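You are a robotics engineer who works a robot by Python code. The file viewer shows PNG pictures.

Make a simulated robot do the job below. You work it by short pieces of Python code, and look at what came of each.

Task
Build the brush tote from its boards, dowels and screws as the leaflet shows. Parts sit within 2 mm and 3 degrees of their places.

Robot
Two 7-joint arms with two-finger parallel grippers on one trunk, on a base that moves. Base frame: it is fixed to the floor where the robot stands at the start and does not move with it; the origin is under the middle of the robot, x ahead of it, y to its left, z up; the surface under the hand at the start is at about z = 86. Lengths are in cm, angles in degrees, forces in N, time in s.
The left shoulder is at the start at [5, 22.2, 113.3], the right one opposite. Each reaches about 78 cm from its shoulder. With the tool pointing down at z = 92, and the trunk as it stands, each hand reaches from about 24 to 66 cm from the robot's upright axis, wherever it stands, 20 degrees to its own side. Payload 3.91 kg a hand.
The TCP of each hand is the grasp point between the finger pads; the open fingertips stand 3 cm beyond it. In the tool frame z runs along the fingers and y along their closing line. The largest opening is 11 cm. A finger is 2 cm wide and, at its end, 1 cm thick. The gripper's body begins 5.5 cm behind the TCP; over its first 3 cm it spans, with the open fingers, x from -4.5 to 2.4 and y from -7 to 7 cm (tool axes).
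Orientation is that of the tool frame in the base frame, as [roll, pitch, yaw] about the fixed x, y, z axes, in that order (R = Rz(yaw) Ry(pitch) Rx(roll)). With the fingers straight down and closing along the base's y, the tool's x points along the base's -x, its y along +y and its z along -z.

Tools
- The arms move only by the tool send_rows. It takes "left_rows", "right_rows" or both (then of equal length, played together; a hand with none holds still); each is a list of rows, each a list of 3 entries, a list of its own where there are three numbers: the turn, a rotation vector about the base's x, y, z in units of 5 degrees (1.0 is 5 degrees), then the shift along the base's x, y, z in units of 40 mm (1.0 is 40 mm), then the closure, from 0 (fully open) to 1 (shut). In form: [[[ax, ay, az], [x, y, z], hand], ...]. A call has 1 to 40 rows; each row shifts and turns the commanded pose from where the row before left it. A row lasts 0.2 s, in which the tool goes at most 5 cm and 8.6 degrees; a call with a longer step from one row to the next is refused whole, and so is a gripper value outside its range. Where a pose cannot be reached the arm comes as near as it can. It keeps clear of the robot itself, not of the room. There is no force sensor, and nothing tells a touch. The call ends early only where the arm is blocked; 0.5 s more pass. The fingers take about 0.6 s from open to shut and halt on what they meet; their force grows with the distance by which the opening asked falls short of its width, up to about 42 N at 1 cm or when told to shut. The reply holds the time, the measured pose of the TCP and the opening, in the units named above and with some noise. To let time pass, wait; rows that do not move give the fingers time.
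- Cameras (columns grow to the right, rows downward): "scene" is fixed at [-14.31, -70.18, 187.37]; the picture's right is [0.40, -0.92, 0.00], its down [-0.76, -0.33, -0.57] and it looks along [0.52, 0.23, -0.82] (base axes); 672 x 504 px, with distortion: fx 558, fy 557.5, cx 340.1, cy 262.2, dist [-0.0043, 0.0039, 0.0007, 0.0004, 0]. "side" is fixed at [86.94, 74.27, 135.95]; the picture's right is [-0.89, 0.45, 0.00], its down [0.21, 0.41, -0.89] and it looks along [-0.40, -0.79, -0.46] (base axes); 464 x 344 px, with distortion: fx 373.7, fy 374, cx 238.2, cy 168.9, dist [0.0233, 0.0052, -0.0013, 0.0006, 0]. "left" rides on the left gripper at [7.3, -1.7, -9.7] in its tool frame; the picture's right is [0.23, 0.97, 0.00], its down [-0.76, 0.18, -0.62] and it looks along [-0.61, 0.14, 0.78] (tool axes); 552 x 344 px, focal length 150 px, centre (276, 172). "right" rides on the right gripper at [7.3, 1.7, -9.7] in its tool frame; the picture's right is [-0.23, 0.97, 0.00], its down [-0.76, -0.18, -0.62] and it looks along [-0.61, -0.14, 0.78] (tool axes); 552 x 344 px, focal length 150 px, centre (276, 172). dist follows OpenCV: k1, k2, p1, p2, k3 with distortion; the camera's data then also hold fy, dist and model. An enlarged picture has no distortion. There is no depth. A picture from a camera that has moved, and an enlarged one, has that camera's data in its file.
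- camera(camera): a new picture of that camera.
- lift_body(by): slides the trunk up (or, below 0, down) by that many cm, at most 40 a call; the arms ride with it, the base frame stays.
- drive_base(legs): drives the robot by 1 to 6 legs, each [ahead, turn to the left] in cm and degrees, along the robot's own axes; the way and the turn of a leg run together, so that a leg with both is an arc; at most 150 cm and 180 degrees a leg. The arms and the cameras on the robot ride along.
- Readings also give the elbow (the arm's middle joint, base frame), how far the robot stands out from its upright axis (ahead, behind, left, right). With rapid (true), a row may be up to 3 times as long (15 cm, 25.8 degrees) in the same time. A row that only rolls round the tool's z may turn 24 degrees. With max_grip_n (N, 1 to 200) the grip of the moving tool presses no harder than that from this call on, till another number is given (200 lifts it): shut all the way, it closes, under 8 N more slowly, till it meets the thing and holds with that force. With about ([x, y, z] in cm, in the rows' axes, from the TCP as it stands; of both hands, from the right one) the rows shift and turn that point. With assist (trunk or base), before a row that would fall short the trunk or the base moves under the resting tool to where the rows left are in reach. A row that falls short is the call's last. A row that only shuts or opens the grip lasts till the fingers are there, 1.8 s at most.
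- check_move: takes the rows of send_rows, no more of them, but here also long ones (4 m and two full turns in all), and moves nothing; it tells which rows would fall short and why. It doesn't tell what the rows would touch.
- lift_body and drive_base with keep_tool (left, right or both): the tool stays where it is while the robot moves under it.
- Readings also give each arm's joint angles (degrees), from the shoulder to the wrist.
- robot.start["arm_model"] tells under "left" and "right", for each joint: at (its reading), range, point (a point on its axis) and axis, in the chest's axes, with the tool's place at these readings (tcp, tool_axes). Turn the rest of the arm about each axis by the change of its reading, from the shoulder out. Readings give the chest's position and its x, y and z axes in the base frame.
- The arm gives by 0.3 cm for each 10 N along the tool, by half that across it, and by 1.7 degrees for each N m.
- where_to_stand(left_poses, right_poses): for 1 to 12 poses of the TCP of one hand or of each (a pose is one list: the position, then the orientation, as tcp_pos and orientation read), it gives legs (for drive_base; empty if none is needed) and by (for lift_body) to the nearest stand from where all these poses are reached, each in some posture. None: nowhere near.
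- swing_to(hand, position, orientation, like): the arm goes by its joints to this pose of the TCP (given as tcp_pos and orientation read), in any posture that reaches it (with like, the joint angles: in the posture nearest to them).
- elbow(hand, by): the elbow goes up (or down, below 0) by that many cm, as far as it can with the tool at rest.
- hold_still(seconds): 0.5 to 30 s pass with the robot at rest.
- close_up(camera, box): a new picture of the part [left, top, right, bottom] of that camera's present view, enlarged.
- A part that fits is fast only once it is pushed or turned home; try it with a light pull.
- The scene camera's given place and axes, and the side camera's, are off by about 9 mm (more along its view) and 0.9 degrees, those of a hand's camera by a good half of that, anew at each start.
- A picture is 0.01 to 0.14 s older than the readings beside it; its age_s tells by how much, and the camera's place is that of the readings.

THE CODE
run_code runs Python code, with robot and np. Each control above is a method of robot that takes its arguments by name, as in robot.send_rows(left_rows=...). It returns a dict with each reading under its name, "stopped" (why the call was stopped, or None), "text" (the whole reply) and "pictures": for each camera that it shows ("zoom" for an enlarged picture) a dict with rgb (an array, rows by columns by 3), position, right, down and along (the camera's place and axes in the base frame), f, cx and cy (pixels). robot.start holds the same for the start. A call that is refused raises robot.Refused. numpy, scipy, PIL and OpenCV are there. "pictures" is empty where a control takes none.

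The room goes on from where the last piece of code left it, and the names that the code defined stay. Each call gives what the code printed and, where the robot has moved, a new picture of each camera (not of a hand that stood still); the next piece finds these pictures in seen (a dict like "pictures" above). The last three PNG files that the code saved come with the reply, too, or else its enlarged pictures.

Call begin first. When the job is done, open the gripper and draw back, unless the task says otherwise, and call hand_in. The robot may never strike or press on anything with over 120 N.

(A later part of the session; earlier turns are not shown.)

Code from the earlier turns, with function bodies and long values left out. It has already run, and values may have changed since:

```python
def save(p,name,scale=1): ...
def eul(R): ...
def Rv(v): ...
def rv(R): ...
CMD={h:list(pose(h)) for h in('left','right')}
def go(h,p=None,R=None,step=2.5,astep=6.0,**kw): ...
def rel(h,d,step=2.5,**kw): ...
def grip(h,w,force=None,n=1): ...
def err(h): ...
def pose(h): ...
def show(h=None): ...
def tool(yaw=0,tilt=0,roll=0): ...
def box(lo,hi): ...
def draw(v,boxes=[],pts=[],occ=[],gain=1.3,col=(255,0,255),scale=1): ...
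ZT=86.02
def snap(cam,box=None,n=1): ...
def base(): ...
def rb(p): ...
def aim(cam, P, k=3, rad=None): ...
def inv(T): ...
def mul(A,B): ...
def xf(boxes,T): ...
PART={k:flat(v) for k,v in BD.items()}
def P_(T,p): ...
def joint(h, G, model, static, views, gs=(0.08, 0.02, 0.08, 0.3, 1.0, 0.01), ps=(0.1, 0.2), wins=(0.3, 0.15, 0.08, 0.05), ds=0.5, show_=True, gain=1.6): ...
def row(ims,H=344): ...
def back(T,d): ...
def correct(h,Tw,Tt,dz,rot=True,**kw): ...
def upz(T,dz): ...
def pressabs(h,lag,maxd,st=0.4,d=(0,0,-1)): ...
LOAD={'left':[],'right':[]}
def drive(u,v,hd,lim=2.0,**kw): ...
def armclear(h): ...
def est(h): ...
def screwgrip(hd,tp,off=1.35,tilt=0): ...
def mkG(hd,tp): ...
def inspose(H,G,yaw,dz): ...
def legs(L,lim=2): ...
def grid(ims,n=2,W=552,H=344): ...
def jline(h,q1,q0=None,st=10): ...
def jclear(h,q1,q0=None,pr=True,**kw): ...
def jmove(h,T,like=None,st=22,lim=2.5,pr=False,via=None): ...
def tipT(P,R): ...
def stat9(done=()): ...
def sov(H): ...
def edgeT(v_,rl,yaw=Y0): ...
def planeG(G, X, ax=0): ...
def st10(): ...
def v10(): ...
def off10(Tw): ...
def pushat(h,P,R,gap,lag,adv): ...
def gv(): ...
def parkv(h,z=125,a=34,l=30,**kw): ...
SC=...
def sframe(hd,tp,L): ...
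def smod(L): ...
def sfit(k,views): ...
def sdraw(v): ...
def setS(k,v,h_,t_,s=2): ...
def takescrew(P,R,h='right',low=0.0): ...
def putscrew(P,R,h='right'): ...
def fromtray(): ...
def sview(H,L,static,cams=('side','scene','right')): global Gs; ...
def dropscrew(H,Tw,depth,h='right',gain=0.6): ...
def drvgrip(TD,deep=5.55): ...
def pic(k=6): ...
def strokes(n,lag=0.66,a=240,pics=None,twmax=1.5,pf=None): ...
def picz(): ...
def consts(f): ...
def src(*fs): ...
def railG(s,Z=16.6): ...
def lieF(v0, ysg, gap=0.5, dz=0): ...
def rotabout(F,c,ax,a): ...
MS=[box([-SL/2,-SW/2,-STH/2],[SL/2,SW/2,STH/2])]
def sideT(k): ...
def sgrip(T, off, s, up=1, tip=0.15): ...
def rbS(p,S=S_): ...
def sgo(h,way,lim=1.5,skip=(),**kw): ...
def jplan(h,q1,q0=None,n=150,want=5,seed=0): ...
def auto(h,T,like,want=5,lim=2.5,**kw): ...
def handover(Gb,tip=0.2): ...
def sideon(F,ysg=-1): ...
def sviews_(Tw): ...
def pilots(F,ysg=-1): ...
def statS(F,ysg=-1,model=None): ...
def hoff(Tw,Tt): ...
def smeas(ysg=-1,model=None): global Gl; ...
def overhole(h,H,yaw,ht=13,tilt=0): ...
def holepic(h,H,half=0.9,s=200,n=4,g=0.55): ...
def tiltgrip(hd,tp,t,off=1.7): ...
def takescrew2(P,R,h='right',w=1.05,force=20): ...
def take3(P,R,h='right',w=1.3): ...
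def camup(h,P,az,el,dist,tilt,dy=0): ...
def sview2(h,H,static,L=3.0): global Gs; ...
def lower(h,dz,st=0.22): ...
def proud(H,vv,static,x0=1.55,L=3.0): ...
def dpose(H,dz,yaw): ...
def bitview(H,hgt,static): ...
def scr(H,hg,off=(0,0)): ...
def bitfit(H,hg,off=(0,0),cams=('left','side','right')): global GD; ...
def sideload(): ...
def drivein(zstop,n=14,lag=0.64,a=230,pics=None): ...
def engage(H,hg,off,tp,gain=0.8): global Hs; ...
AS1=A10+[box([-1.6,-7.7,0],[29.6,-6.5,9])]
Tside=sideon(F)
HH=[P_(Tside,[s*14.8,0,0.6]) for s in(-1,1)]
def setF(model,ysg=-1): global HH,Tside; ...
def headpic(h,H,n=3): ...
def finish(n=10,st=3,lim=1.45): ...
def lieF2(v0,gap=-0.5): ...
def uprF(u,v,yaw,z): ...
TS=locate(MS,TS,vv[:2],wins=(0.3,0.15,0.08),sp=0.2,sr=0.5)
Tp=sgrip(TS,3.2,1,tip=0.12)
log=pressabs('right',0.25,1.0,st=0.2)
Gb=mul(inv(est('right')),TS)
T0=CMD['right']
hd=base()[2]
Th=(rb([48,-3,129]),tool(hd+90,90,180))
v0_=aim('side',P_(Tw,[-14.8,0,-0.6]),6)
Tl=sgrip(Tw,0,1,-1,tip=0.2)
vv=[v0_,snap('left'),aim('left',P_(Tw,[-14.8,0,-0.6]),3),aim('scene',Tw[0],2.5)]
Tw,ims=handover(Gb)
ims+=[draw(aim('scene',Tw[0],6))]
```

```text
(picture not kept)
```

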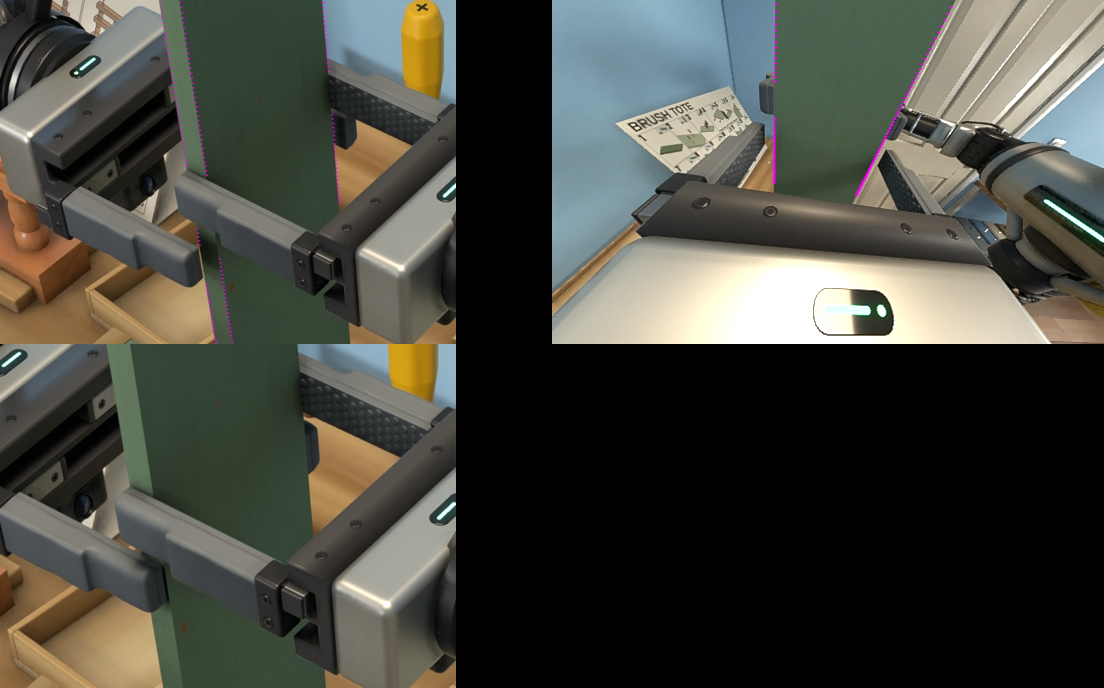

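```python
Gl=mul(inv(est('left')),Tw)
grip('right',9.8,n=2); grip('right',11); LOAD['right']=[]; del PART['held']; LOAD['left']=xf(MS,Gl)
go('right',*back(CMD['right'],4),step=1); go('right',*back(CMD['right'],10),step=2.5); show()
vv=[snap('right'),snap('left'),aim('scene',Tw[0],2.5)]
Tw2,Gl2,ims=joint('left',Gl,MS,[],vv,gs=(0.15,0.03,0.15,0.3,1.5,0.05)); print(Gl2[0])
Gl=(Gl2[0]*[1,0,1],Gl2[1]@Rv([0,180,0])); LOAD['left']=xf(MS,Gl)
sgo('right',(np.array([54.5,-42,107.2]),tool(90,85,180))); print(armclear('right'))
Tq=mul(Tside,inv(Gl)); Tmid=(np.array([53,-14,121.]),Rv([-40,0,0])@Tq[1])
sgo('left',[Tmid,upz(Tq,10),upz(Tq,3)],step=2,astep=5)
Tw,ims=smeas(1,AS1); save(grid(ims),'a.png')
```

```text
left [ 52.62 -17.2  125.58] err [-0.09  0.02  0.02] [ 0.  -0.1  0.1] w 8.96 q [ 92  44 -87  94  -4  41 -83]
right [ 52.93 -36.14 128.89] err [0.04 0.02 0.02] [-0.  -0.1 -0.2] w 10.96 q [ 82  58 -65  86 -15  65 -71]
 joint n 359 med 0.007 hand [-0.    0.15 -0.    0.13  0.06  0.07] grasp [-0.    0.05  0.02  0.11  0.18  0.01]
[ 0.002 -0.012  2.529]
right [ 54.4  -41.98 107.13] err [-0.09  0.01 -0.06] [-0.1 -0.1  0. ] w 10.96 q [ 60  56 -68  71 -17  76 -98]
(np.float64(8.7), 'spindle')
left [ 53.63 -14.41 106.24] err [ 0.07 -0.11 -0.09] [-0.2  0.1  0. ] w 8.96 q [ 118   10 -127   81  -54   67  -38]
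 joint n 1540 med 0.007 hand [ 0.02  0.07  0.01  0.02  0.17 -0.01] grasp [ 0.14 -0.01 -0.06 -0.13 -0.08 -0.01]
 hole offsets [array([ 0.09, -0.18,  3.  ]), array([ 0.08, -0.18,  2.98])] rot [-0.04  0.36  0.02]
at 3082 s; pictures: scene, right, left, side, t.png, a.png
```

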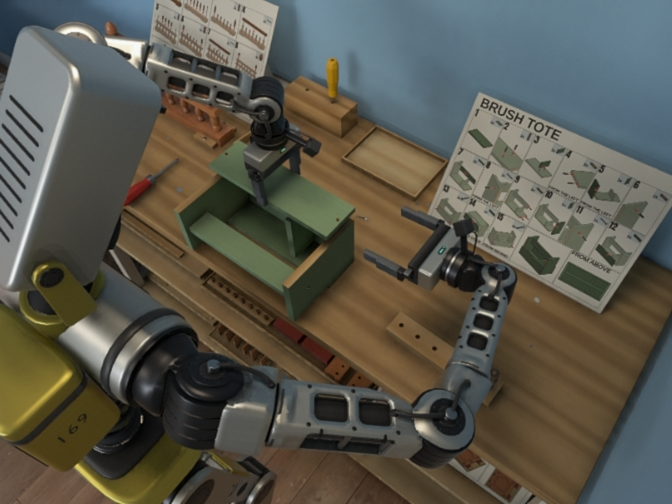

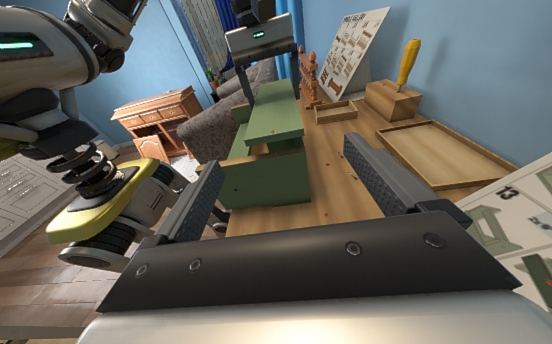

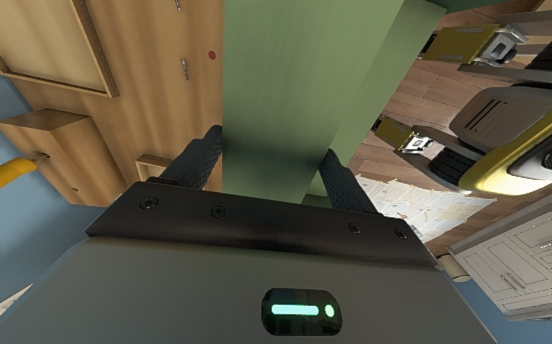

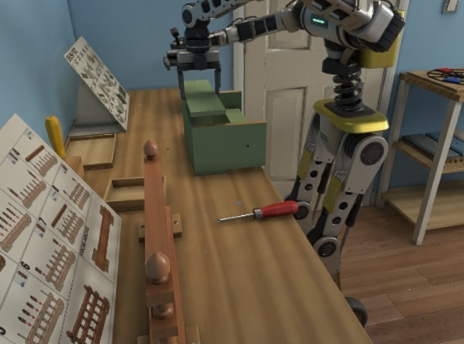

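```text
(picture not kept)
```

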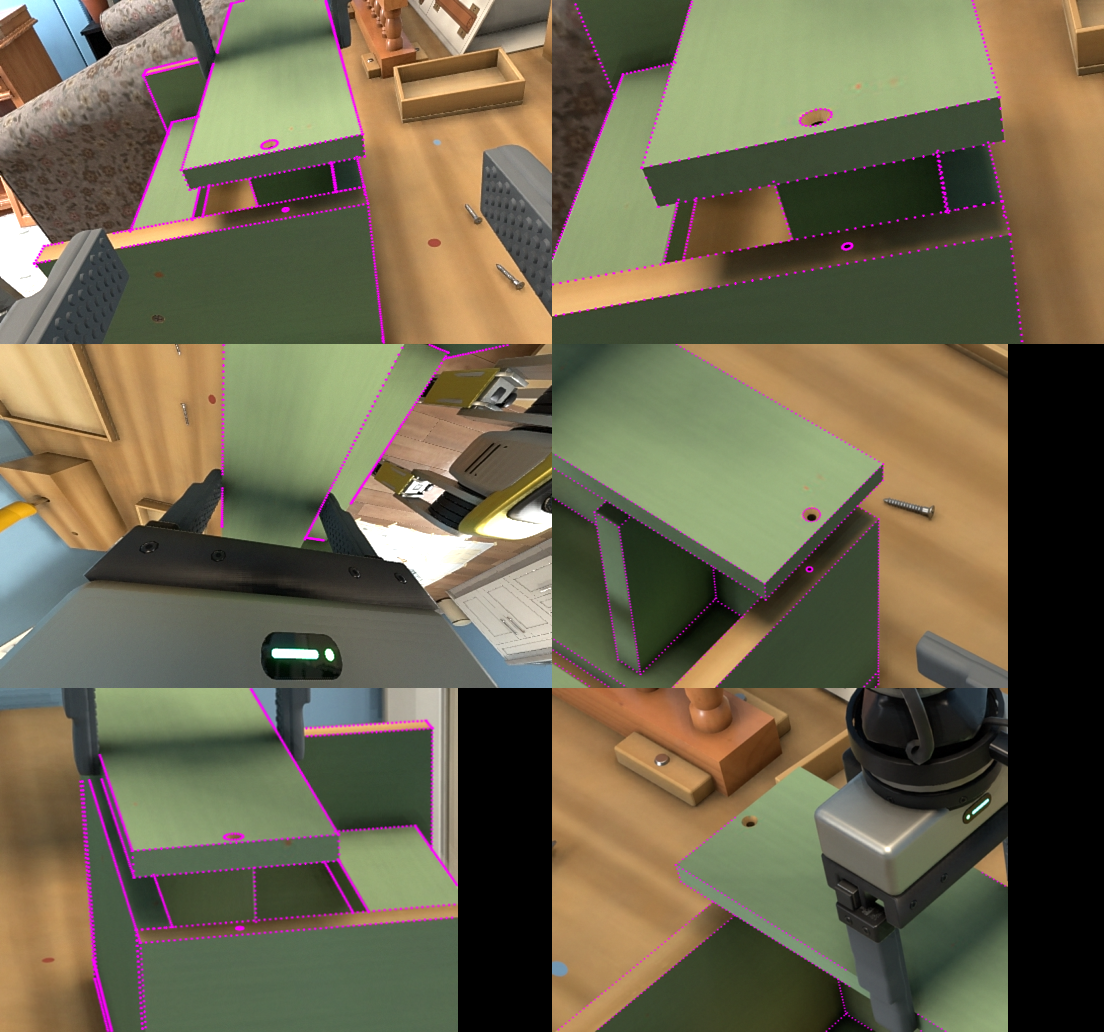

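```python
Tt=(Tside[0]+[0,-0.03,0],Tside[1])
correct('left',Tw,Tt,0.4,step=0.7); show('left'); Tw,ims=smeas(1,AS1)
d=Tt[0]+[0,0,0.13]-Tw[0]; r_=rv(Tt[1]@Tw[1].T)*0.6
go('left',CMD['left'][0]+d*[0.6,0.6,1],Rv(r_)@CMD['left'][1],step=0.3,free=False); show('left'); Tw,ims=smeas(1,AS1)
for k in range(4):
    d=Tt[0]-Tw[0]
    if np.abs(d[:2]).max()<0.035: break
    rel('left',[0.6*d[0],0.6*d[1],0],step=0.3,free=False); show('left'); Tw,ims=smeas(1,AS1)
save(grid(ims),'a.png')
```

```text
left [ 53.59 -14.09 103.62] err [ 0.13  0.07 -0.12] [ 0.1 -0.1  0.1] w 8.96 q [ 115   11 -127   82  -58   65  -36]
 joint n 1447 med 0.010 hand [-0.1  -0.01 -0.02  0.19  0.25 -0.02] grasp [ 0.01 -0.   -0.01 -0.03  0.11  0.  ]
 hole offsets [array([-0.05,  0.02,  0.29]), array([-0.09,  0.03,  0.42])] rot [0.24 0.01 0.07]
left [ 53.53 -14.07 103.37] err [ 0.03  0.13 -0.14] [0.2 0.  0.2] w 8.96 q [ 115   11 -127   82  -58   65  -36]
 joint n 1402 med 0.008 hand [-0.11 -0.03 -0.06  0.38  0.24 -0.04] grasp [ 0.04  0.01 -0.01 -0.05  0.11  0.01]
 hole offsets [array([-0.11, -0.02,  0.02]), array([-0.13, -0.02,  0.16])] rot [0.28 0.11 0.03]
left [ 53.52 -14.17 103.33] err [-0.06  0.02 -0.18] [ 0.2 -0.1  0.2] w 8.96 q [ 115   10 -127   82  -58   65  -36]
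 joint n 1438 med 0.012 hand [ 0.08 -0.    0.   -0.06  0.06 -0.04] grasp [-0.06  0.01 -0.02 -0.06 -0.44 -0.01]
 hole offsets [array([ 0.1 , -0.03,  0.07]), array([ 0.07, -0.03,  0.22])] rot [ 0.28 -0.09  0.05]
left [ 53.49 -14.19 103.32] err [-0.03  0.01 -0.19] [ 0.2 -0.1  0.2] w 8.96 q [ 115   10 -127   82  -58   65  -36]
 joint n 1391 med 0.010 hand [ 0.09 -0.02  0.01  0.09  0.06 -0.02] grasp [-0.01  0.    0.01 -0.01  0.19 -0.  ]
 hole offsets [array([ 0.07, -0.04,  0.07]), array([ 0.04, -0.04,  0.19])] rot [ 0.24 -0.07  0.06]
left [ 53.42 -14.16 103.33] err [-0.07  0.02 -0.18] [ 0.2 -0.1  0.1] w 8.96 q [ 115   11 -127   82  -58   65  -36]
 joint n 1449 med 0.008 hand [-0.03 -0.03  0.    0.38  0.26  0.01] grasp [ 0.03 -0.01  0.01  0.01  0.21  0.01]
 hole offsets [array([-0.12, -0.04,  0.04]), array([-0.12, -0.04,  0.2 ])] rot [0.32 0.13 0.01]
left [ 53.51 -14.2  103.54] err [-0.05 -0.02  0.03] [0.2 0.1 0.2] w 8.96 q [ 115   10 -127   82  -58   65  -36]
 joint n 1473 med 0.011 hand [ 0.1   0.04 -0.07  0.25  0.06  0.06] grasp [ 0.    0.01 -0.    0.15 -0.05 -0.  ]
 hole offsets [array([ 0.12, -0.01,  0.14]), array([ 0.05, -0.01,  0.26])] rot [ 0.24 -0.09  0.13]
at 3085 s; pictures: scene, left, side, t.png, a.png
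```

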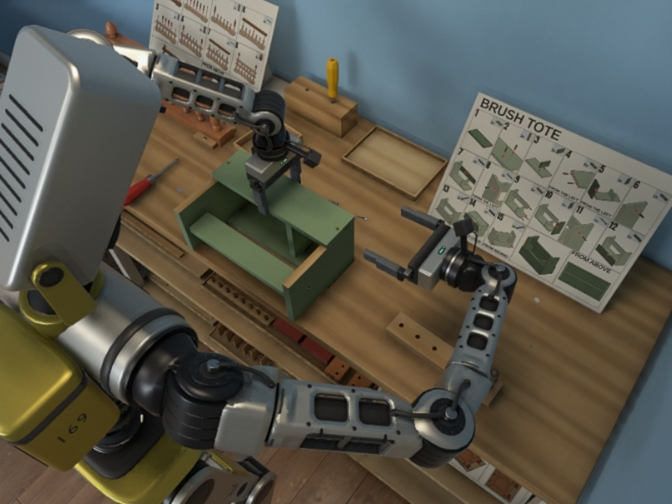

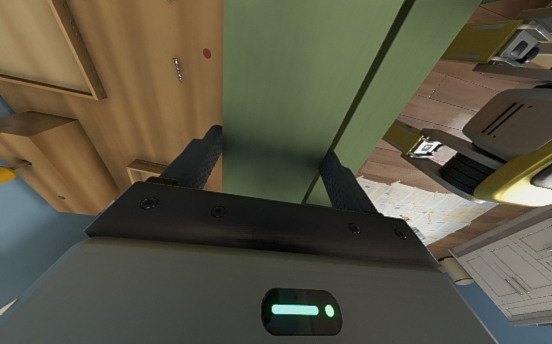

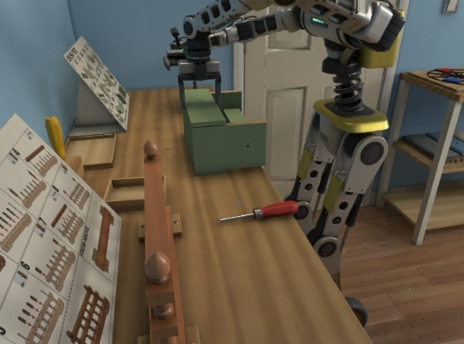

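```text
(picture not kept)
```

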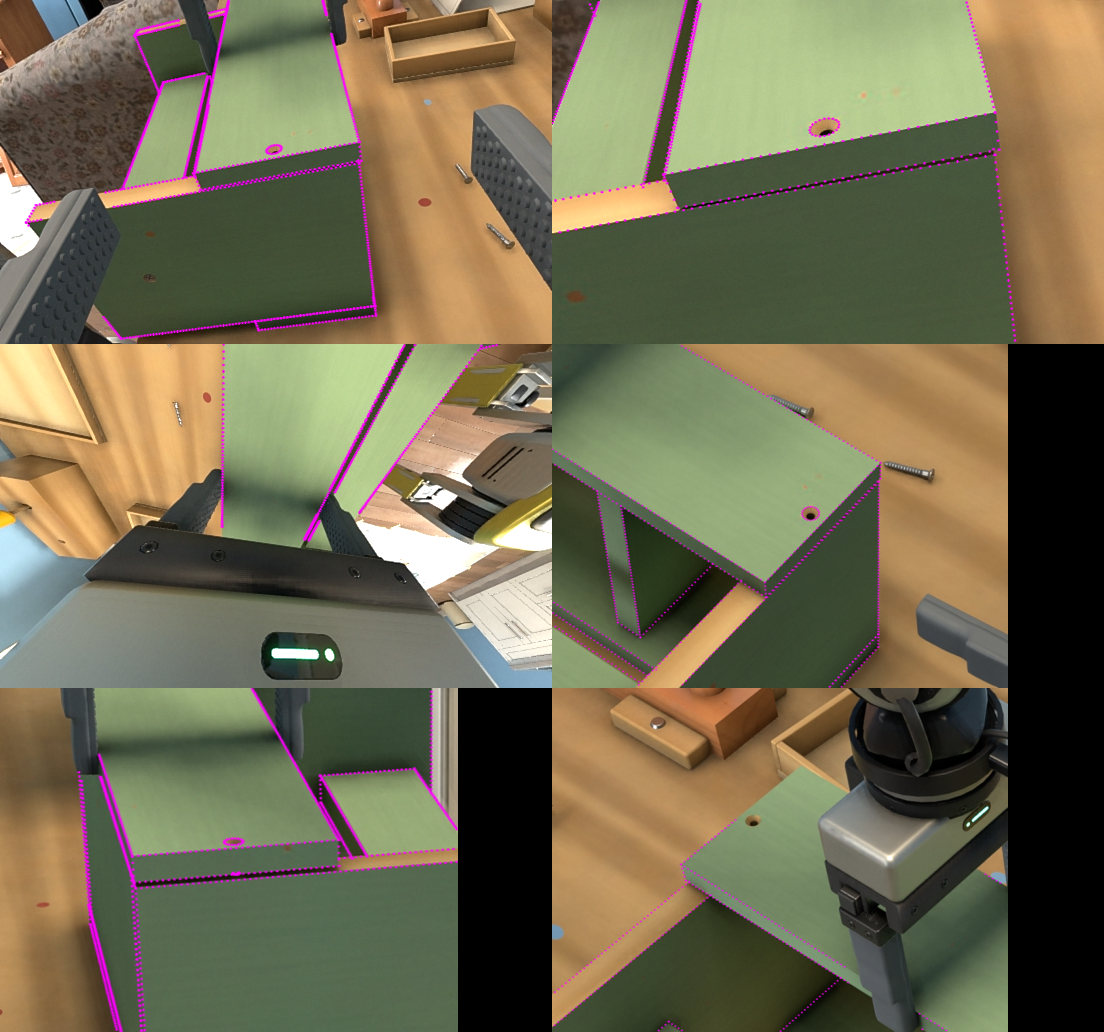

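```python
go('left',CMD['left'][0]+[-0.03,0,-0.15],Rv([-0.15,0,-0.04])@CMD['left'][1],step=0.3,free=False); show('left')
log=pressabs('left',0.1,0.5,st=0.1); show('left'); Tw,ims=smeas(1,AS1)
for k in range(5):
    d=Tt[0]-Tw[0]
    if abs(d[0])<0.035 and abs(d[1])<0.045: break
    rel('left',[np.clip(0.6*d[0],-0.05,0.05),np.clip(0.6*d[1],-0.05,0.05),0],step=0.3,free=False); show('left'); Tw,ims=smeas(1,AS1)
save(grid(ims),'a.png')
```

```text
left [ 53.48 -14.2  103.38] err [-0.05 -0.02  0.02] [-0.1  0.   0. ] w 8.96 q [ 115   11 -127   82  -58   64  -36]
 (adv,lag) 0.01,0.11
left [ 53.48 -14.19 103.37] err [-0.05 -0.01  0.11] [-0.1  0.   0. ] w 8.96 q [ 115   11 -127   82  -58   64  -36]
 joint n 1313 med 0.010 hand [-0.02  0.01 -0.04  0.29  0.2   0.13] grasp [-0.01 -0.01 -0.   -0.09 -0.08  0.  ]
 hole offsets [array([-0.05, -0.05,  0.05]), array([-0.08, -0.04,  0.03])] rot [-0.04  0.08  0.04]
left [ 53.48 -14.19 103.37] err [-0.09 -0.02  0.11] [-0.1  0.   0. ] w 8.96 q [ 115   11 -127   82  -58   64  -36]
 joint n 1285 med 0.009 hand [-0.04  0.   -0.04  0.27  0.17  0.12] grasp [-0.   -0.    0.   -0.05 -0.02 -0.  ]
 hole offsets [array([-0.06, -0.05,  0.04]), array([-0.08, -0.05,  0.02])] rot [-0.04  0.1   0.04]
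left [ 53.61 -14.01 103.41] err [0.01 0.15 0.15] [-0.1  0.   0. ] w 8.96 q [ 114   11 -127   82  -58   65  -36]
 joint n 1294 med 0.008 hand [-0.02 -0.08 -0.08  0.07  0.09  0.11] grasp [ 0.06  0.01 -0.01 -0.11 -0.2  -0.01]
 hole offsets [array([ 0.06, -0.06,  0.04]), array([ 0.04, -0.06,  0.03])] rot [-0.03  0.13  0.04]
left [ 53.61 -14.01 103.41] err [0.04 0.13 0.15] [-0.1  0.   0. ] w 8.96 q [ 114   11 -127   82  -58   65  -36]
 joint n 1352 med 0.009 hand [-0.01 -0.07 -0.07  0.07  0.09  0.12] grasp [ 0.02  0.    0.01  0.01  0.01 -0.  ]
 hole offsets [array([ 0.06, -0.06,  0.05]), array([ 0.03, -0.06,  0.02])] rot [-0.04  0.12  0.05]
left [ 53.59 -13.99 103.41] err [0.04 0.13 0.15] [-0.1  0.   0. ] w 8.96 q [ 115   11 -127   82  -58   64  -36]
 joint n 1292 med 0.009 hand [-0.01 -0.07 -0.06  0.06  0.01  0.13] grasp [-0.    0.    0.   -0.03  0.   -0.  ]
 hole offsets [array([ 0.04, -0.05,  0.05]), array([ 0.01, -0.05,  0.03])] rot [-0.05  0.07  0.06]
at 3089 s; pictures: scene, side, t.png, a.png
```

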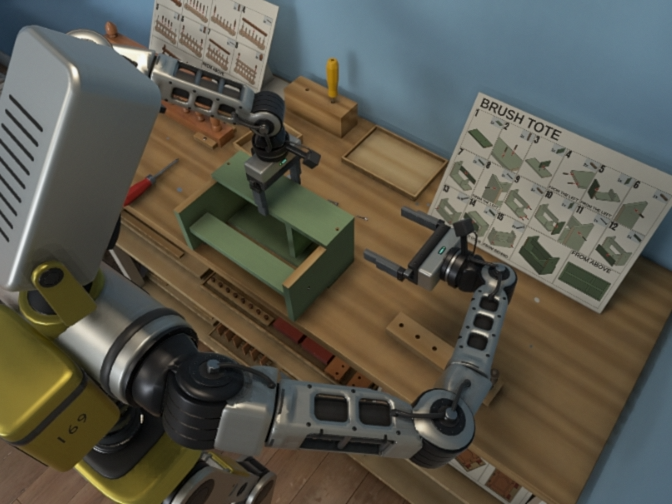

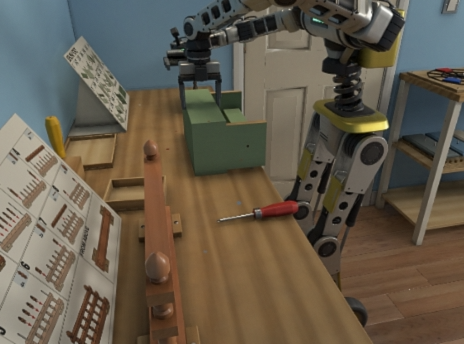

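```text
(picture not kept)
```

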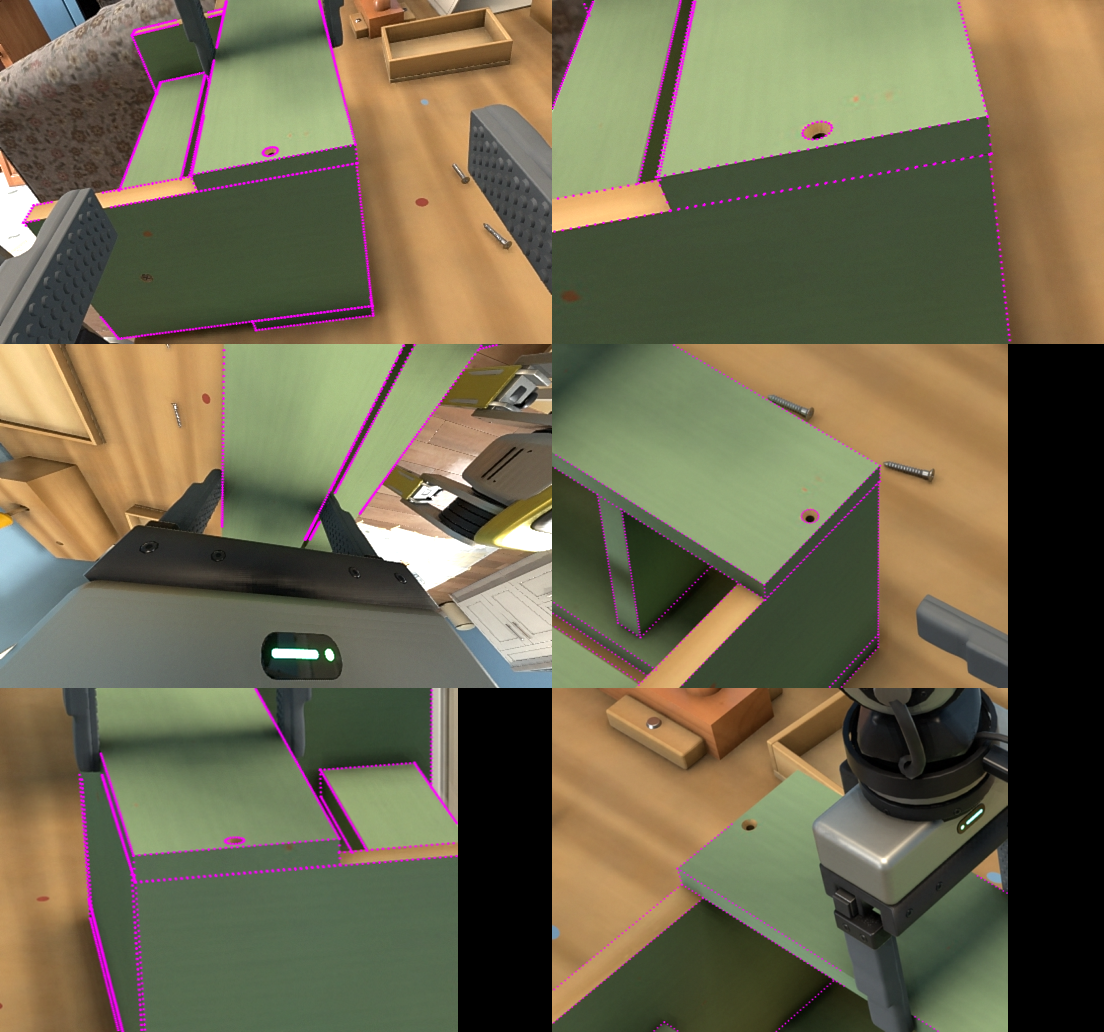

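```python
grip('left',9.4,n=2); grip('left',10.6); LOAD['left']=[]
rel('left',[0,0,4],step=1); rel('left',[0,0,8]); show('left')
AS2=AS1+[box([-1.6,6.5,0],[29.6,7.7,9])]; setF(AS2,1); print(HH)
TL=overhole('left',HH[1],-90,11,3); TR=overhole('right',HH[0],90,11,3)
sgo('left',[upz(TL,9),TL],lim=2)
sgo('right',[(np.array([53,-41,111.]),tool(90,45,180)),upz(TR,6),TR],lim=2)
save(np.hstack([holepic('left',HH[1]),holepic('right',HH[0])]),'a.png',1.5)
```

```text
left [ 53.51 -14.   115.4 ] err [-0.04  0.08  0.11] [-0.1  0.   0. ] w 10.64 q [ 125   12 -121   77  -51   80  -41]
[array([ 53.206, -29.075, 101.42 ]), array([ 53.868,   0.518, 101.42 ])]
left [ 52.34   6.8  102.48] err [0.12 0.01 0.01] [-0.   0.2  0.1] w 10.64 q [ 112   48 -122   93  -73   72  -52]
right [ 52.   -35.72 103.5 ] err [ 0.11  0.03 -0.01] [-0.2 -0.3 -0.2] w 10.96 q [ 93  40 -94  96 -86  85 -34]
left cam-hole [ 0.1   0.02 11.  ]
right cam-hole [ 0.08  0.04 10.98]
at 3099 s; pictures: scene, right, left, side, t.png, a.png
```

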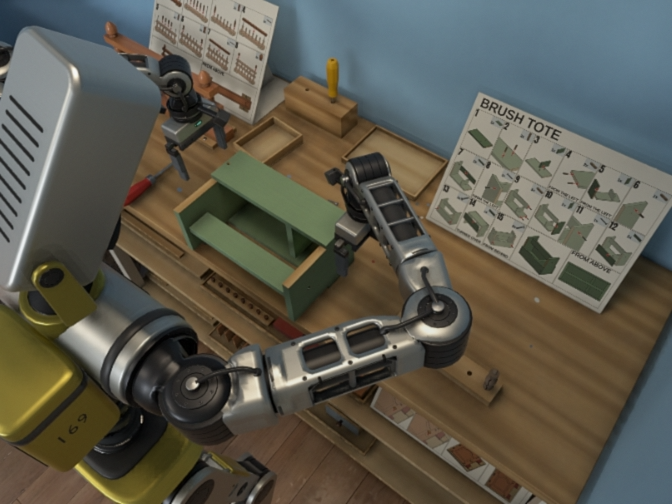

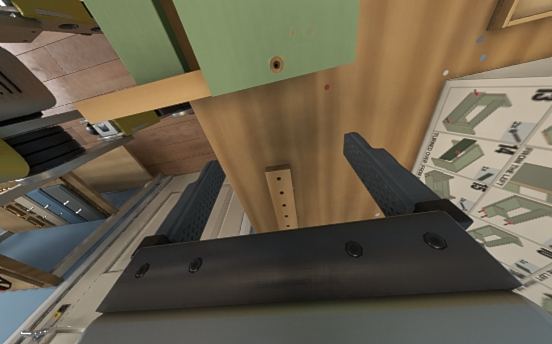

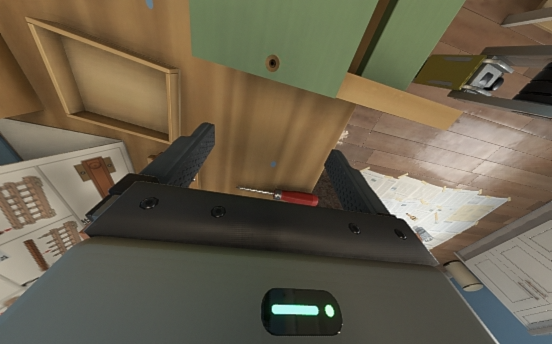

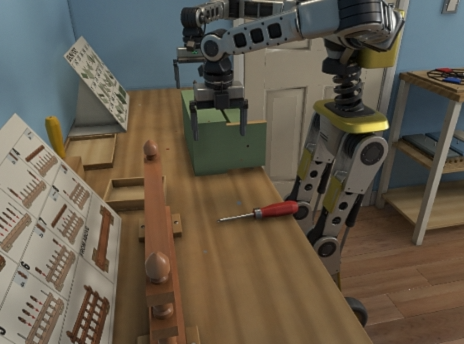

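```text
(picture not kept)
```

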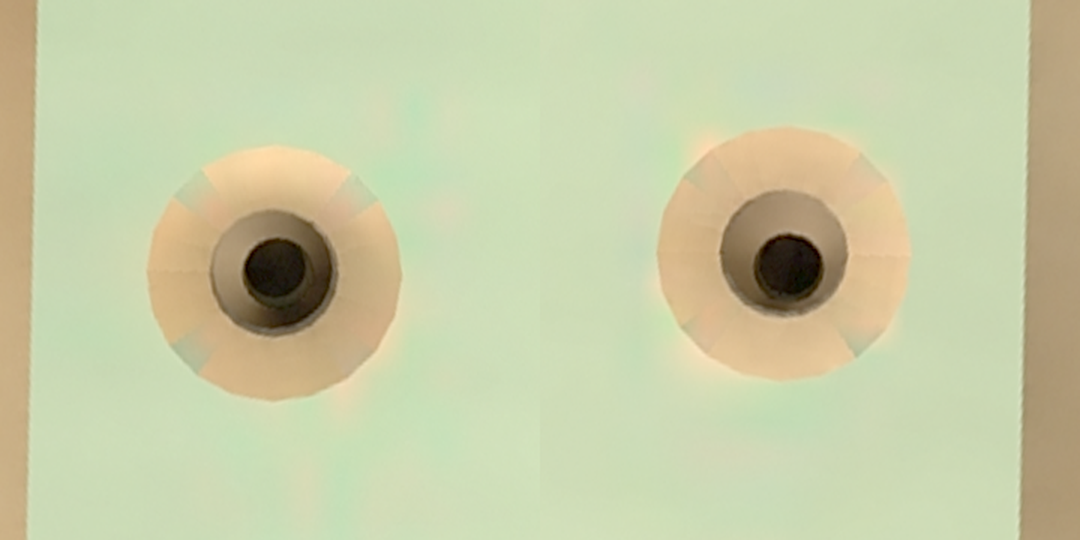

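```python
sgo('left',upz(CMD['left'],14)); sgo('right',upz(CMD['right'],14))
grip('left',4); grip('right',1.3)
sgo('left',(np.array([46,2,118.]),tool(-35,40,180)))
sgo('right',(np.array([50,-42,118.]),tool(10,0,180)))
legs([[0,22-base()[2]]]); show()
P,R=screwgrip(*SC['S3'][:2],off=1.25); print(P,eul(R))
sgo('right',[(np.array([62,-24,114.]),tool(-30,0,180)),tipT(P+[0,0,17],R),tipT(P+[0,0,3],R)]); print(armclear('right'))
vS=aim('right',P,6); save(sdraw(vS),'a.png',2)
```

```text
left [ 52.3    6.87 116.5 ] err [0.08 0.08 0.03] [-0.1  0.1 -0. ] w 10.64 q [ 124   47 -116   88  -65   90  -54]
right [ 51.86 -35.85 117.51] err [-0.04 -0.09  0.  ] [-0.4 -0.  -0.1] w 10.96 q [107  37 -86  89 -75 102 -35]
left [ 45.97   2.06 118.08] err [-0.03  0.06  0.08] [ 0.  -0.   0.3] w 4.05 q [ 134   74 -115  128  -83   59   21]
right [ 49.99 -42.15 117.91] err [-0.01 -0.15 -0.09] [-0.  -0.  -0.3] w 1.31 q [113  47 -93  94 -73 103  40]
(np.float64(13.489999999999988), 'base')
base [  4.9 -19.7  21.9]
left [ 35.2   15.34 118.04] err [0. 0. 0.] [0. 0. 0.] w 4.05 q [ 134   74 -114  128  -83   59   20]
right [ 54.92 -24.21 118.01] err [0. 0. 0.] [0. 0. 0.] w 1.31 q [113  46 -93  94 -73 103  40]
[ 68.616 -24.435  86.02 ] [180.   0. -75.]
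right [ 68.68 -24.22  92.05] err [0.04 0.13 0.02] [-0.1  0.   0.2] w 1.31 q [  85   32 -105   54  -83   74  118]
(np.float64(7.4), 'base')
at 3118 s; pictures: scene, right, left, side, t.png, a.png
```

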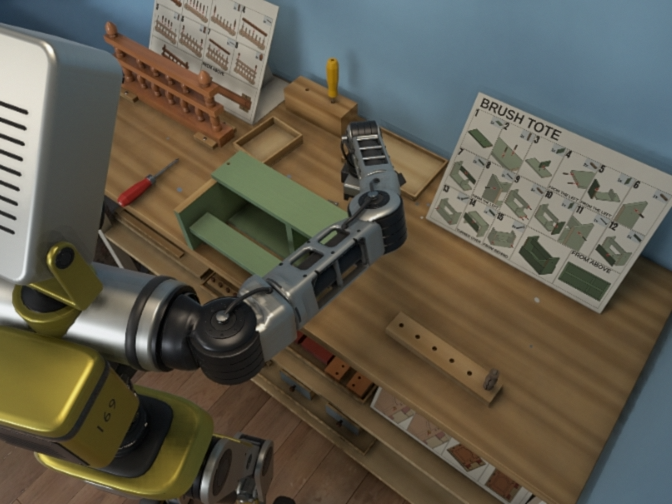

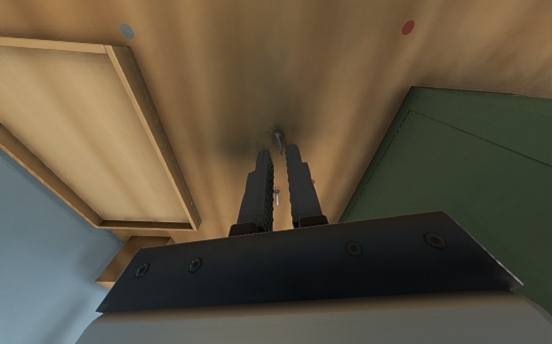

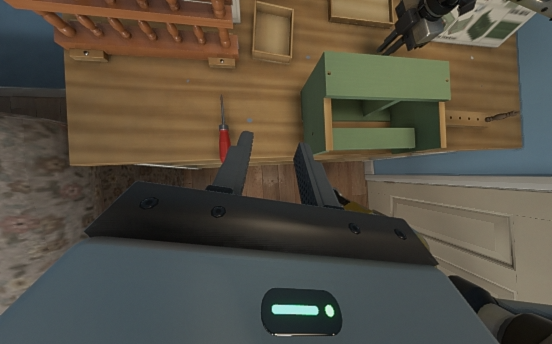

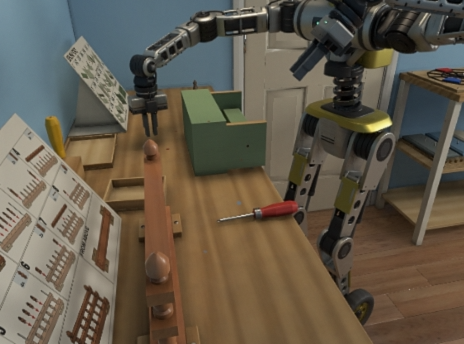

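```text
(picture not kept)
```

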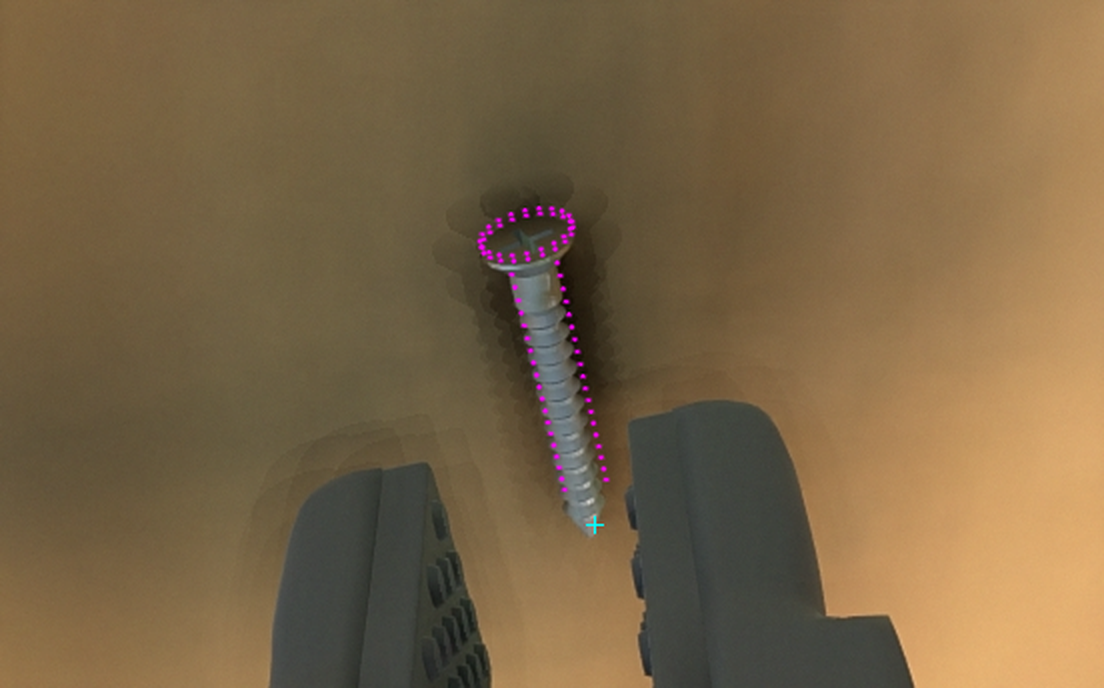

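```python
setS('S3',vS,(526,240),(591,535))
P,R=screwgrip(*SC['S3'][:2],off=1.22)
ims=take3(P,R,'right')
Gs=mkG([1.4,0,2.5],[-1.6,0,2.66]); v=aim('right',P_(est('right'),[0,0,3]),6)
ims.append(draw(v,xf(smod(3.0),mul(est('right'),Gs)),gain=1.5))
save(grid(ims),'a.png')
```

```text
S3 [ 68.93 -25.57  86.4 ] [ 68.19 -22.64  86.19] 3.03
 (adv,lag) 0.07,0.06 0.27,0.06 0.49,0.04 0.62,0.11 0.62,0.31 0.62,0.46
floor [0.11 0.04 0.  ]
right [ 68.72 -24.36  89.02] err [0.12 0.02 0.18] [ 0.1 -0.1  0. ] w 1.3 q [  82   30 -105   51  -83   70  118]
w 0.31 0.31
at 3125 s; pictures: scene, right, side, t.png, a.png
```

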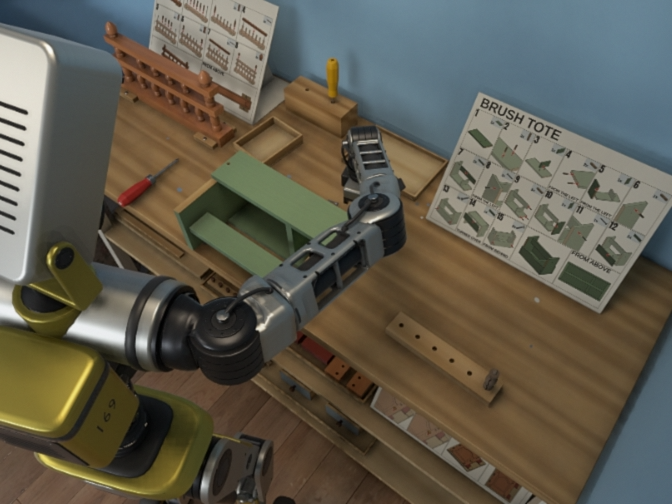

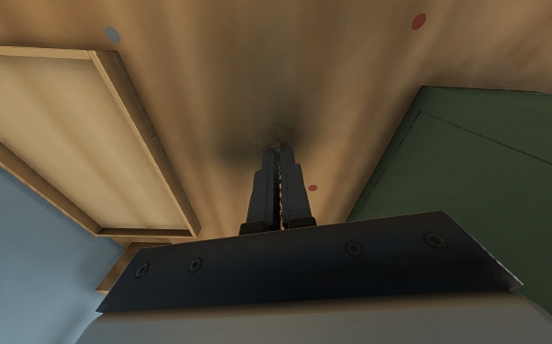

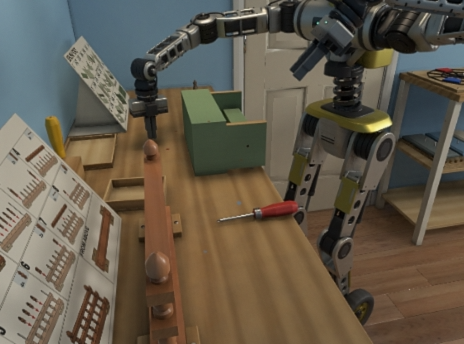

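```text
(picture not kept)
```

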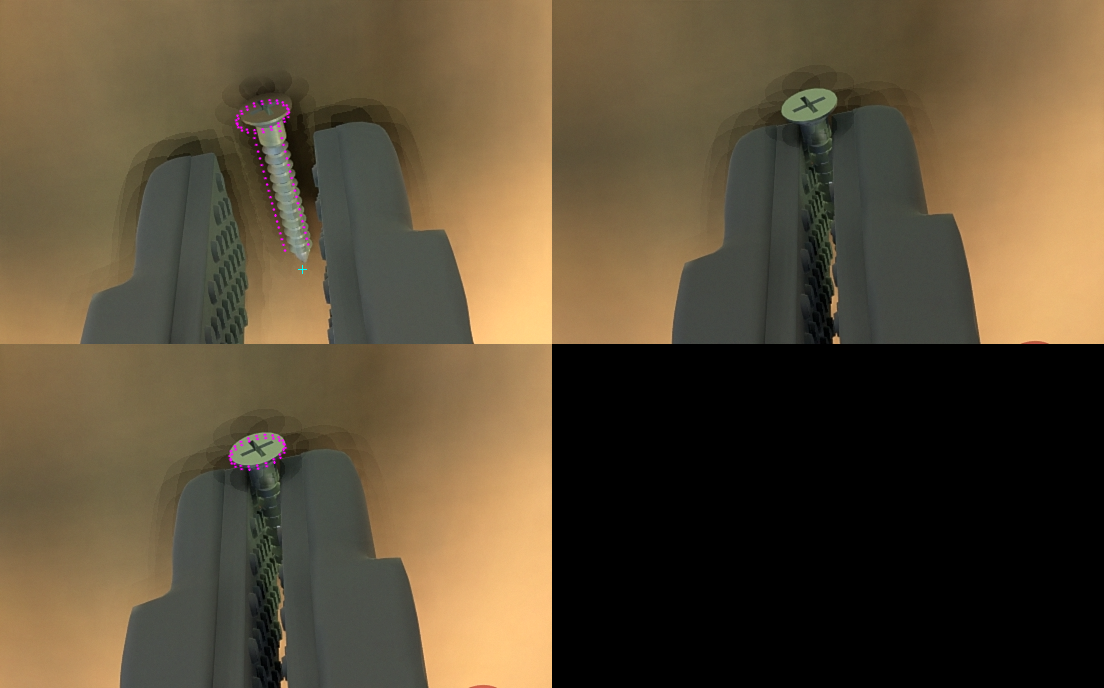

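```python
R=CMD['right'][1]; rel('right',[0,0,-1.6],step=0.6,free=False); log=pressabs('right',0.15,0.8,st=0.15); p0=pose('right')[0].copy()
grip('right',1.0,n=2); rel('right',0.17*R[:,0]+[0,0,0.15],step=0.3,free=False); log=pressabs('right',0.17,0.5,st=0.1); print((pose('right')[0]-p0)@R[:,0])
print(grip('right',0,force=20,n=2)); rel('right',[0,0,2],step=0.8,free=False)
Gs=mkG([1.35,0,2.5],[-1.65,0,2.66]); v=aim('right',P_(est('right'),[0,0,3]),6)
save(draw(v,xf(smod(3.0),mul(est('right'),Gs)),gain=1.5),'a.png')
```

```text
(adv,lag) 0.06,0.03 0.17,0.07 0.18,0.21
 (adv,lag) 
0.04331994488808746
0.32
at 3131 s; pictures: scene, side, t.png, a.png
```

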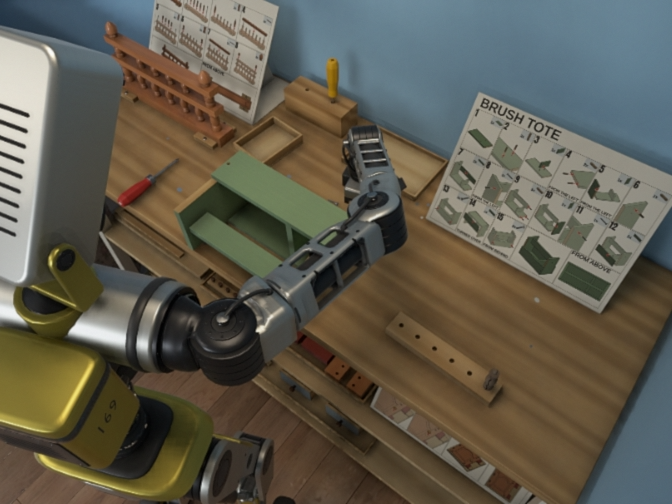

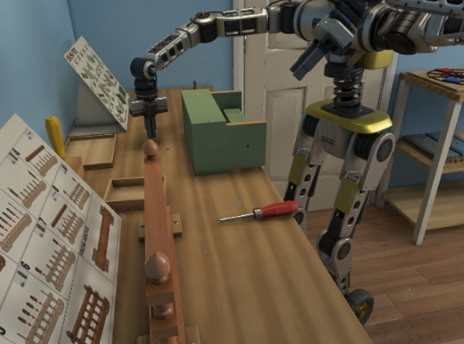

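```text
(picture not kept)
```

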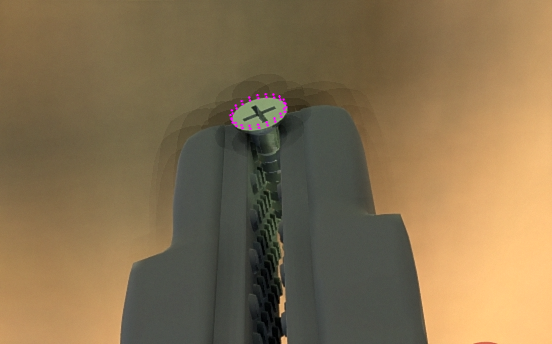

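```python
del SC['S3']
T0=CMD['right']; sgo('right',[upz(T0,17),(np.array([62,-24,115.]),tool(-25,0,180)),(np.array([55,-23,118.]),tool(40,10,180))])
drive(3.8,-17.5,0)
H=HH[0]; Ti=inspose(H,Gs,88,0)
sgo('right',[(np.array([50,-40,117.]),tool(60,45,180)),upz(Ti,8),upz(Ti,2)],step=2); print(armclear('right'))
TL=camup('left',H+[0,0,0.5],115,31,27,78)
sgo('left',[upz(back(TL,4),4),TL],lim=2); print(armclear('left'))
Tw,ims=sview2('right',H,PART['base'])
d=H+[0.02,0,0.3]-Tw[0]; rel('right',d,step=0.6,free=False); show('right')
Tw,ims=sview2('right',H,PART['base'])
v=aim('left',H+[0,0,0.5],6); ims[3]=draw(v,pts=[H,Tw[0]],gain=1.6,scale=2)[170:514,276:828]
save(grid(ims[:4]),'a.png')
```

```text
right [ 54.98 -23.06 118.07] err [-0.01 -0.05  0.06] [ 0.1  0.1 -0.1] w 0.32 q [113  50 -91 102 -78  94  34]
base [  3.8 -17.9  -0.5] ([[0.0, -85.0], [-2.0, 0.0], [0.0, 63.0]], np.float64(11.4), 'rwall')
right [ 53.42 -31.65 105.27] err [ 0.18 -0.    0.04] [ 0.2 -0.  -0.2] w 0.32 q [ 56  50 -67  79 -19  61 -97]
(np.float64(11.3), 'spindle')
left [ 45.29 -16.03 107.19] err [-0.01  0.   -0.  ] [-0.  -0.1 -0.1] w 4.05 q [  63   54  -83  124 -142   10   31]
(np.float64(5.4), 'base')
 joint n 1549 med 0.011 hand [-0.06  0.11 -0.12 -0.04  0.28 -0.08] grasp [-0.02 -0.    0.01 -0.    0.5  -0.  ]
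 tip-hole [0.19 0.11 1.94] lean [ 0.3 -0.7]
right [ 53.07 -31.83 103.54] err [ 0.   -0.08 -0.05] [ 0.1  0.  -0.3] w 0.32 q [  54   49  -67   77  -19   62 -100]
 joint n 1430 med 0.011 hand [ 0.01  0.08 -0.02 -0.08  0.21 -0.1 ] grasp [-0.02 -0.   -0.02 -0.   -0.57 -0.  ]
 tip-hole [-0.04 -0.08  0.3 ] lean [ 0.2 -0.1]
at 3152 s; pictures: scene, right, left, side, t.png, a.png
```

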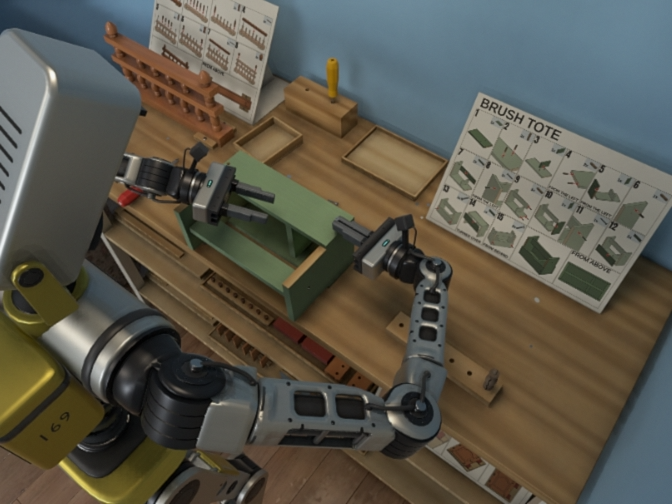

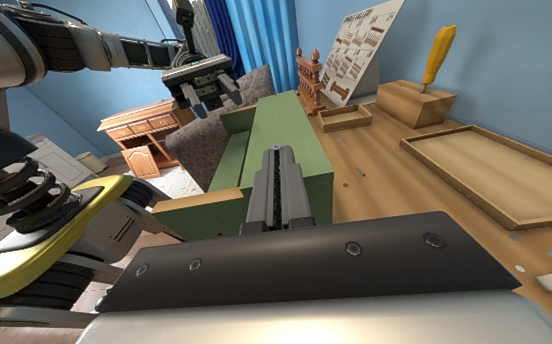

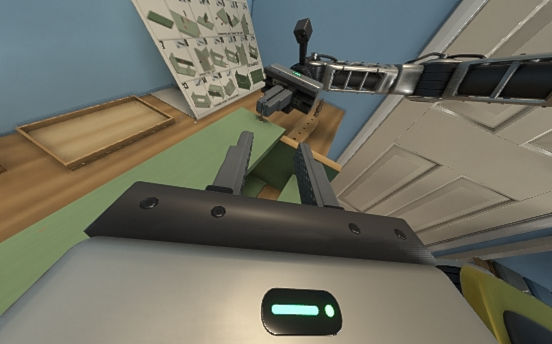

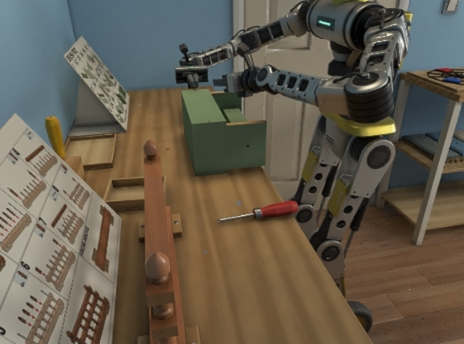

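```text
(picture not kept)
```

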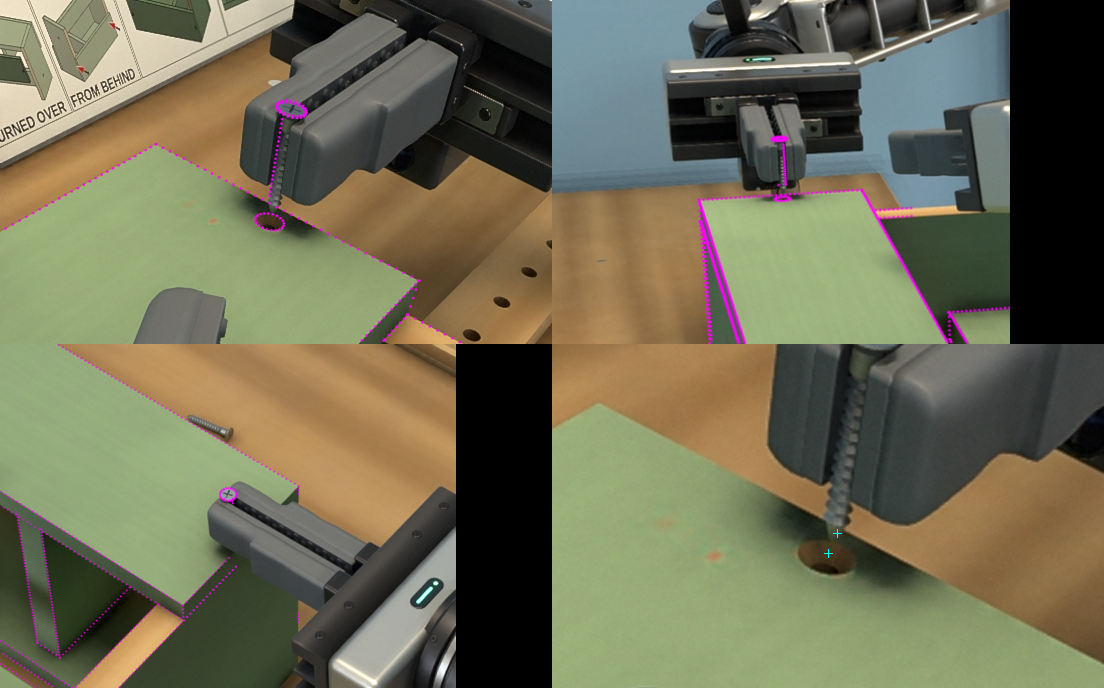

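```python
def lower2(h,dz,off,st=0.22):
    z0=pose(h)[0].copy()+[off[0],off[1],0]
    for k in range(10):
        adv=z0[2]-pose(h)[0][2]
        if adv>dz-0.06: break
        dl=(z0-pose(h)[0])[:2]
        rel(h,[0.45*dl[0],0.45*dl[1],-min(st,dz-adv+0.02)],step=0.25,free=False,tol=2); print((pose(h)[0]-z0).round(2),err(h)[0].round(2))
        if err(h)[0][2]>0.3: print('touch');break
lower2('right',0.8,(0.04,0.08))
ims=[draw(aim('left',H+[0,0,1],6),gain=1.6),draw(aim('side',H+[0,0,1],6),gain=1.6)]
save(row(ims),'a.png')
```

```text
[ 0.09  0.06 -0.15] [0.12 0.03 0.02]
[ 0.06 -0.09 -0.35] [ 0.13 -0.09  0.04]
[-0.11  0.02 -0.55] [-0.02 -0.03  0.06]
[ 0.   -0.12 -0.82] [ 0.04 -0.16  0.01]
at 3154 s; pictures: scene, right, side, t.png, a.png
```

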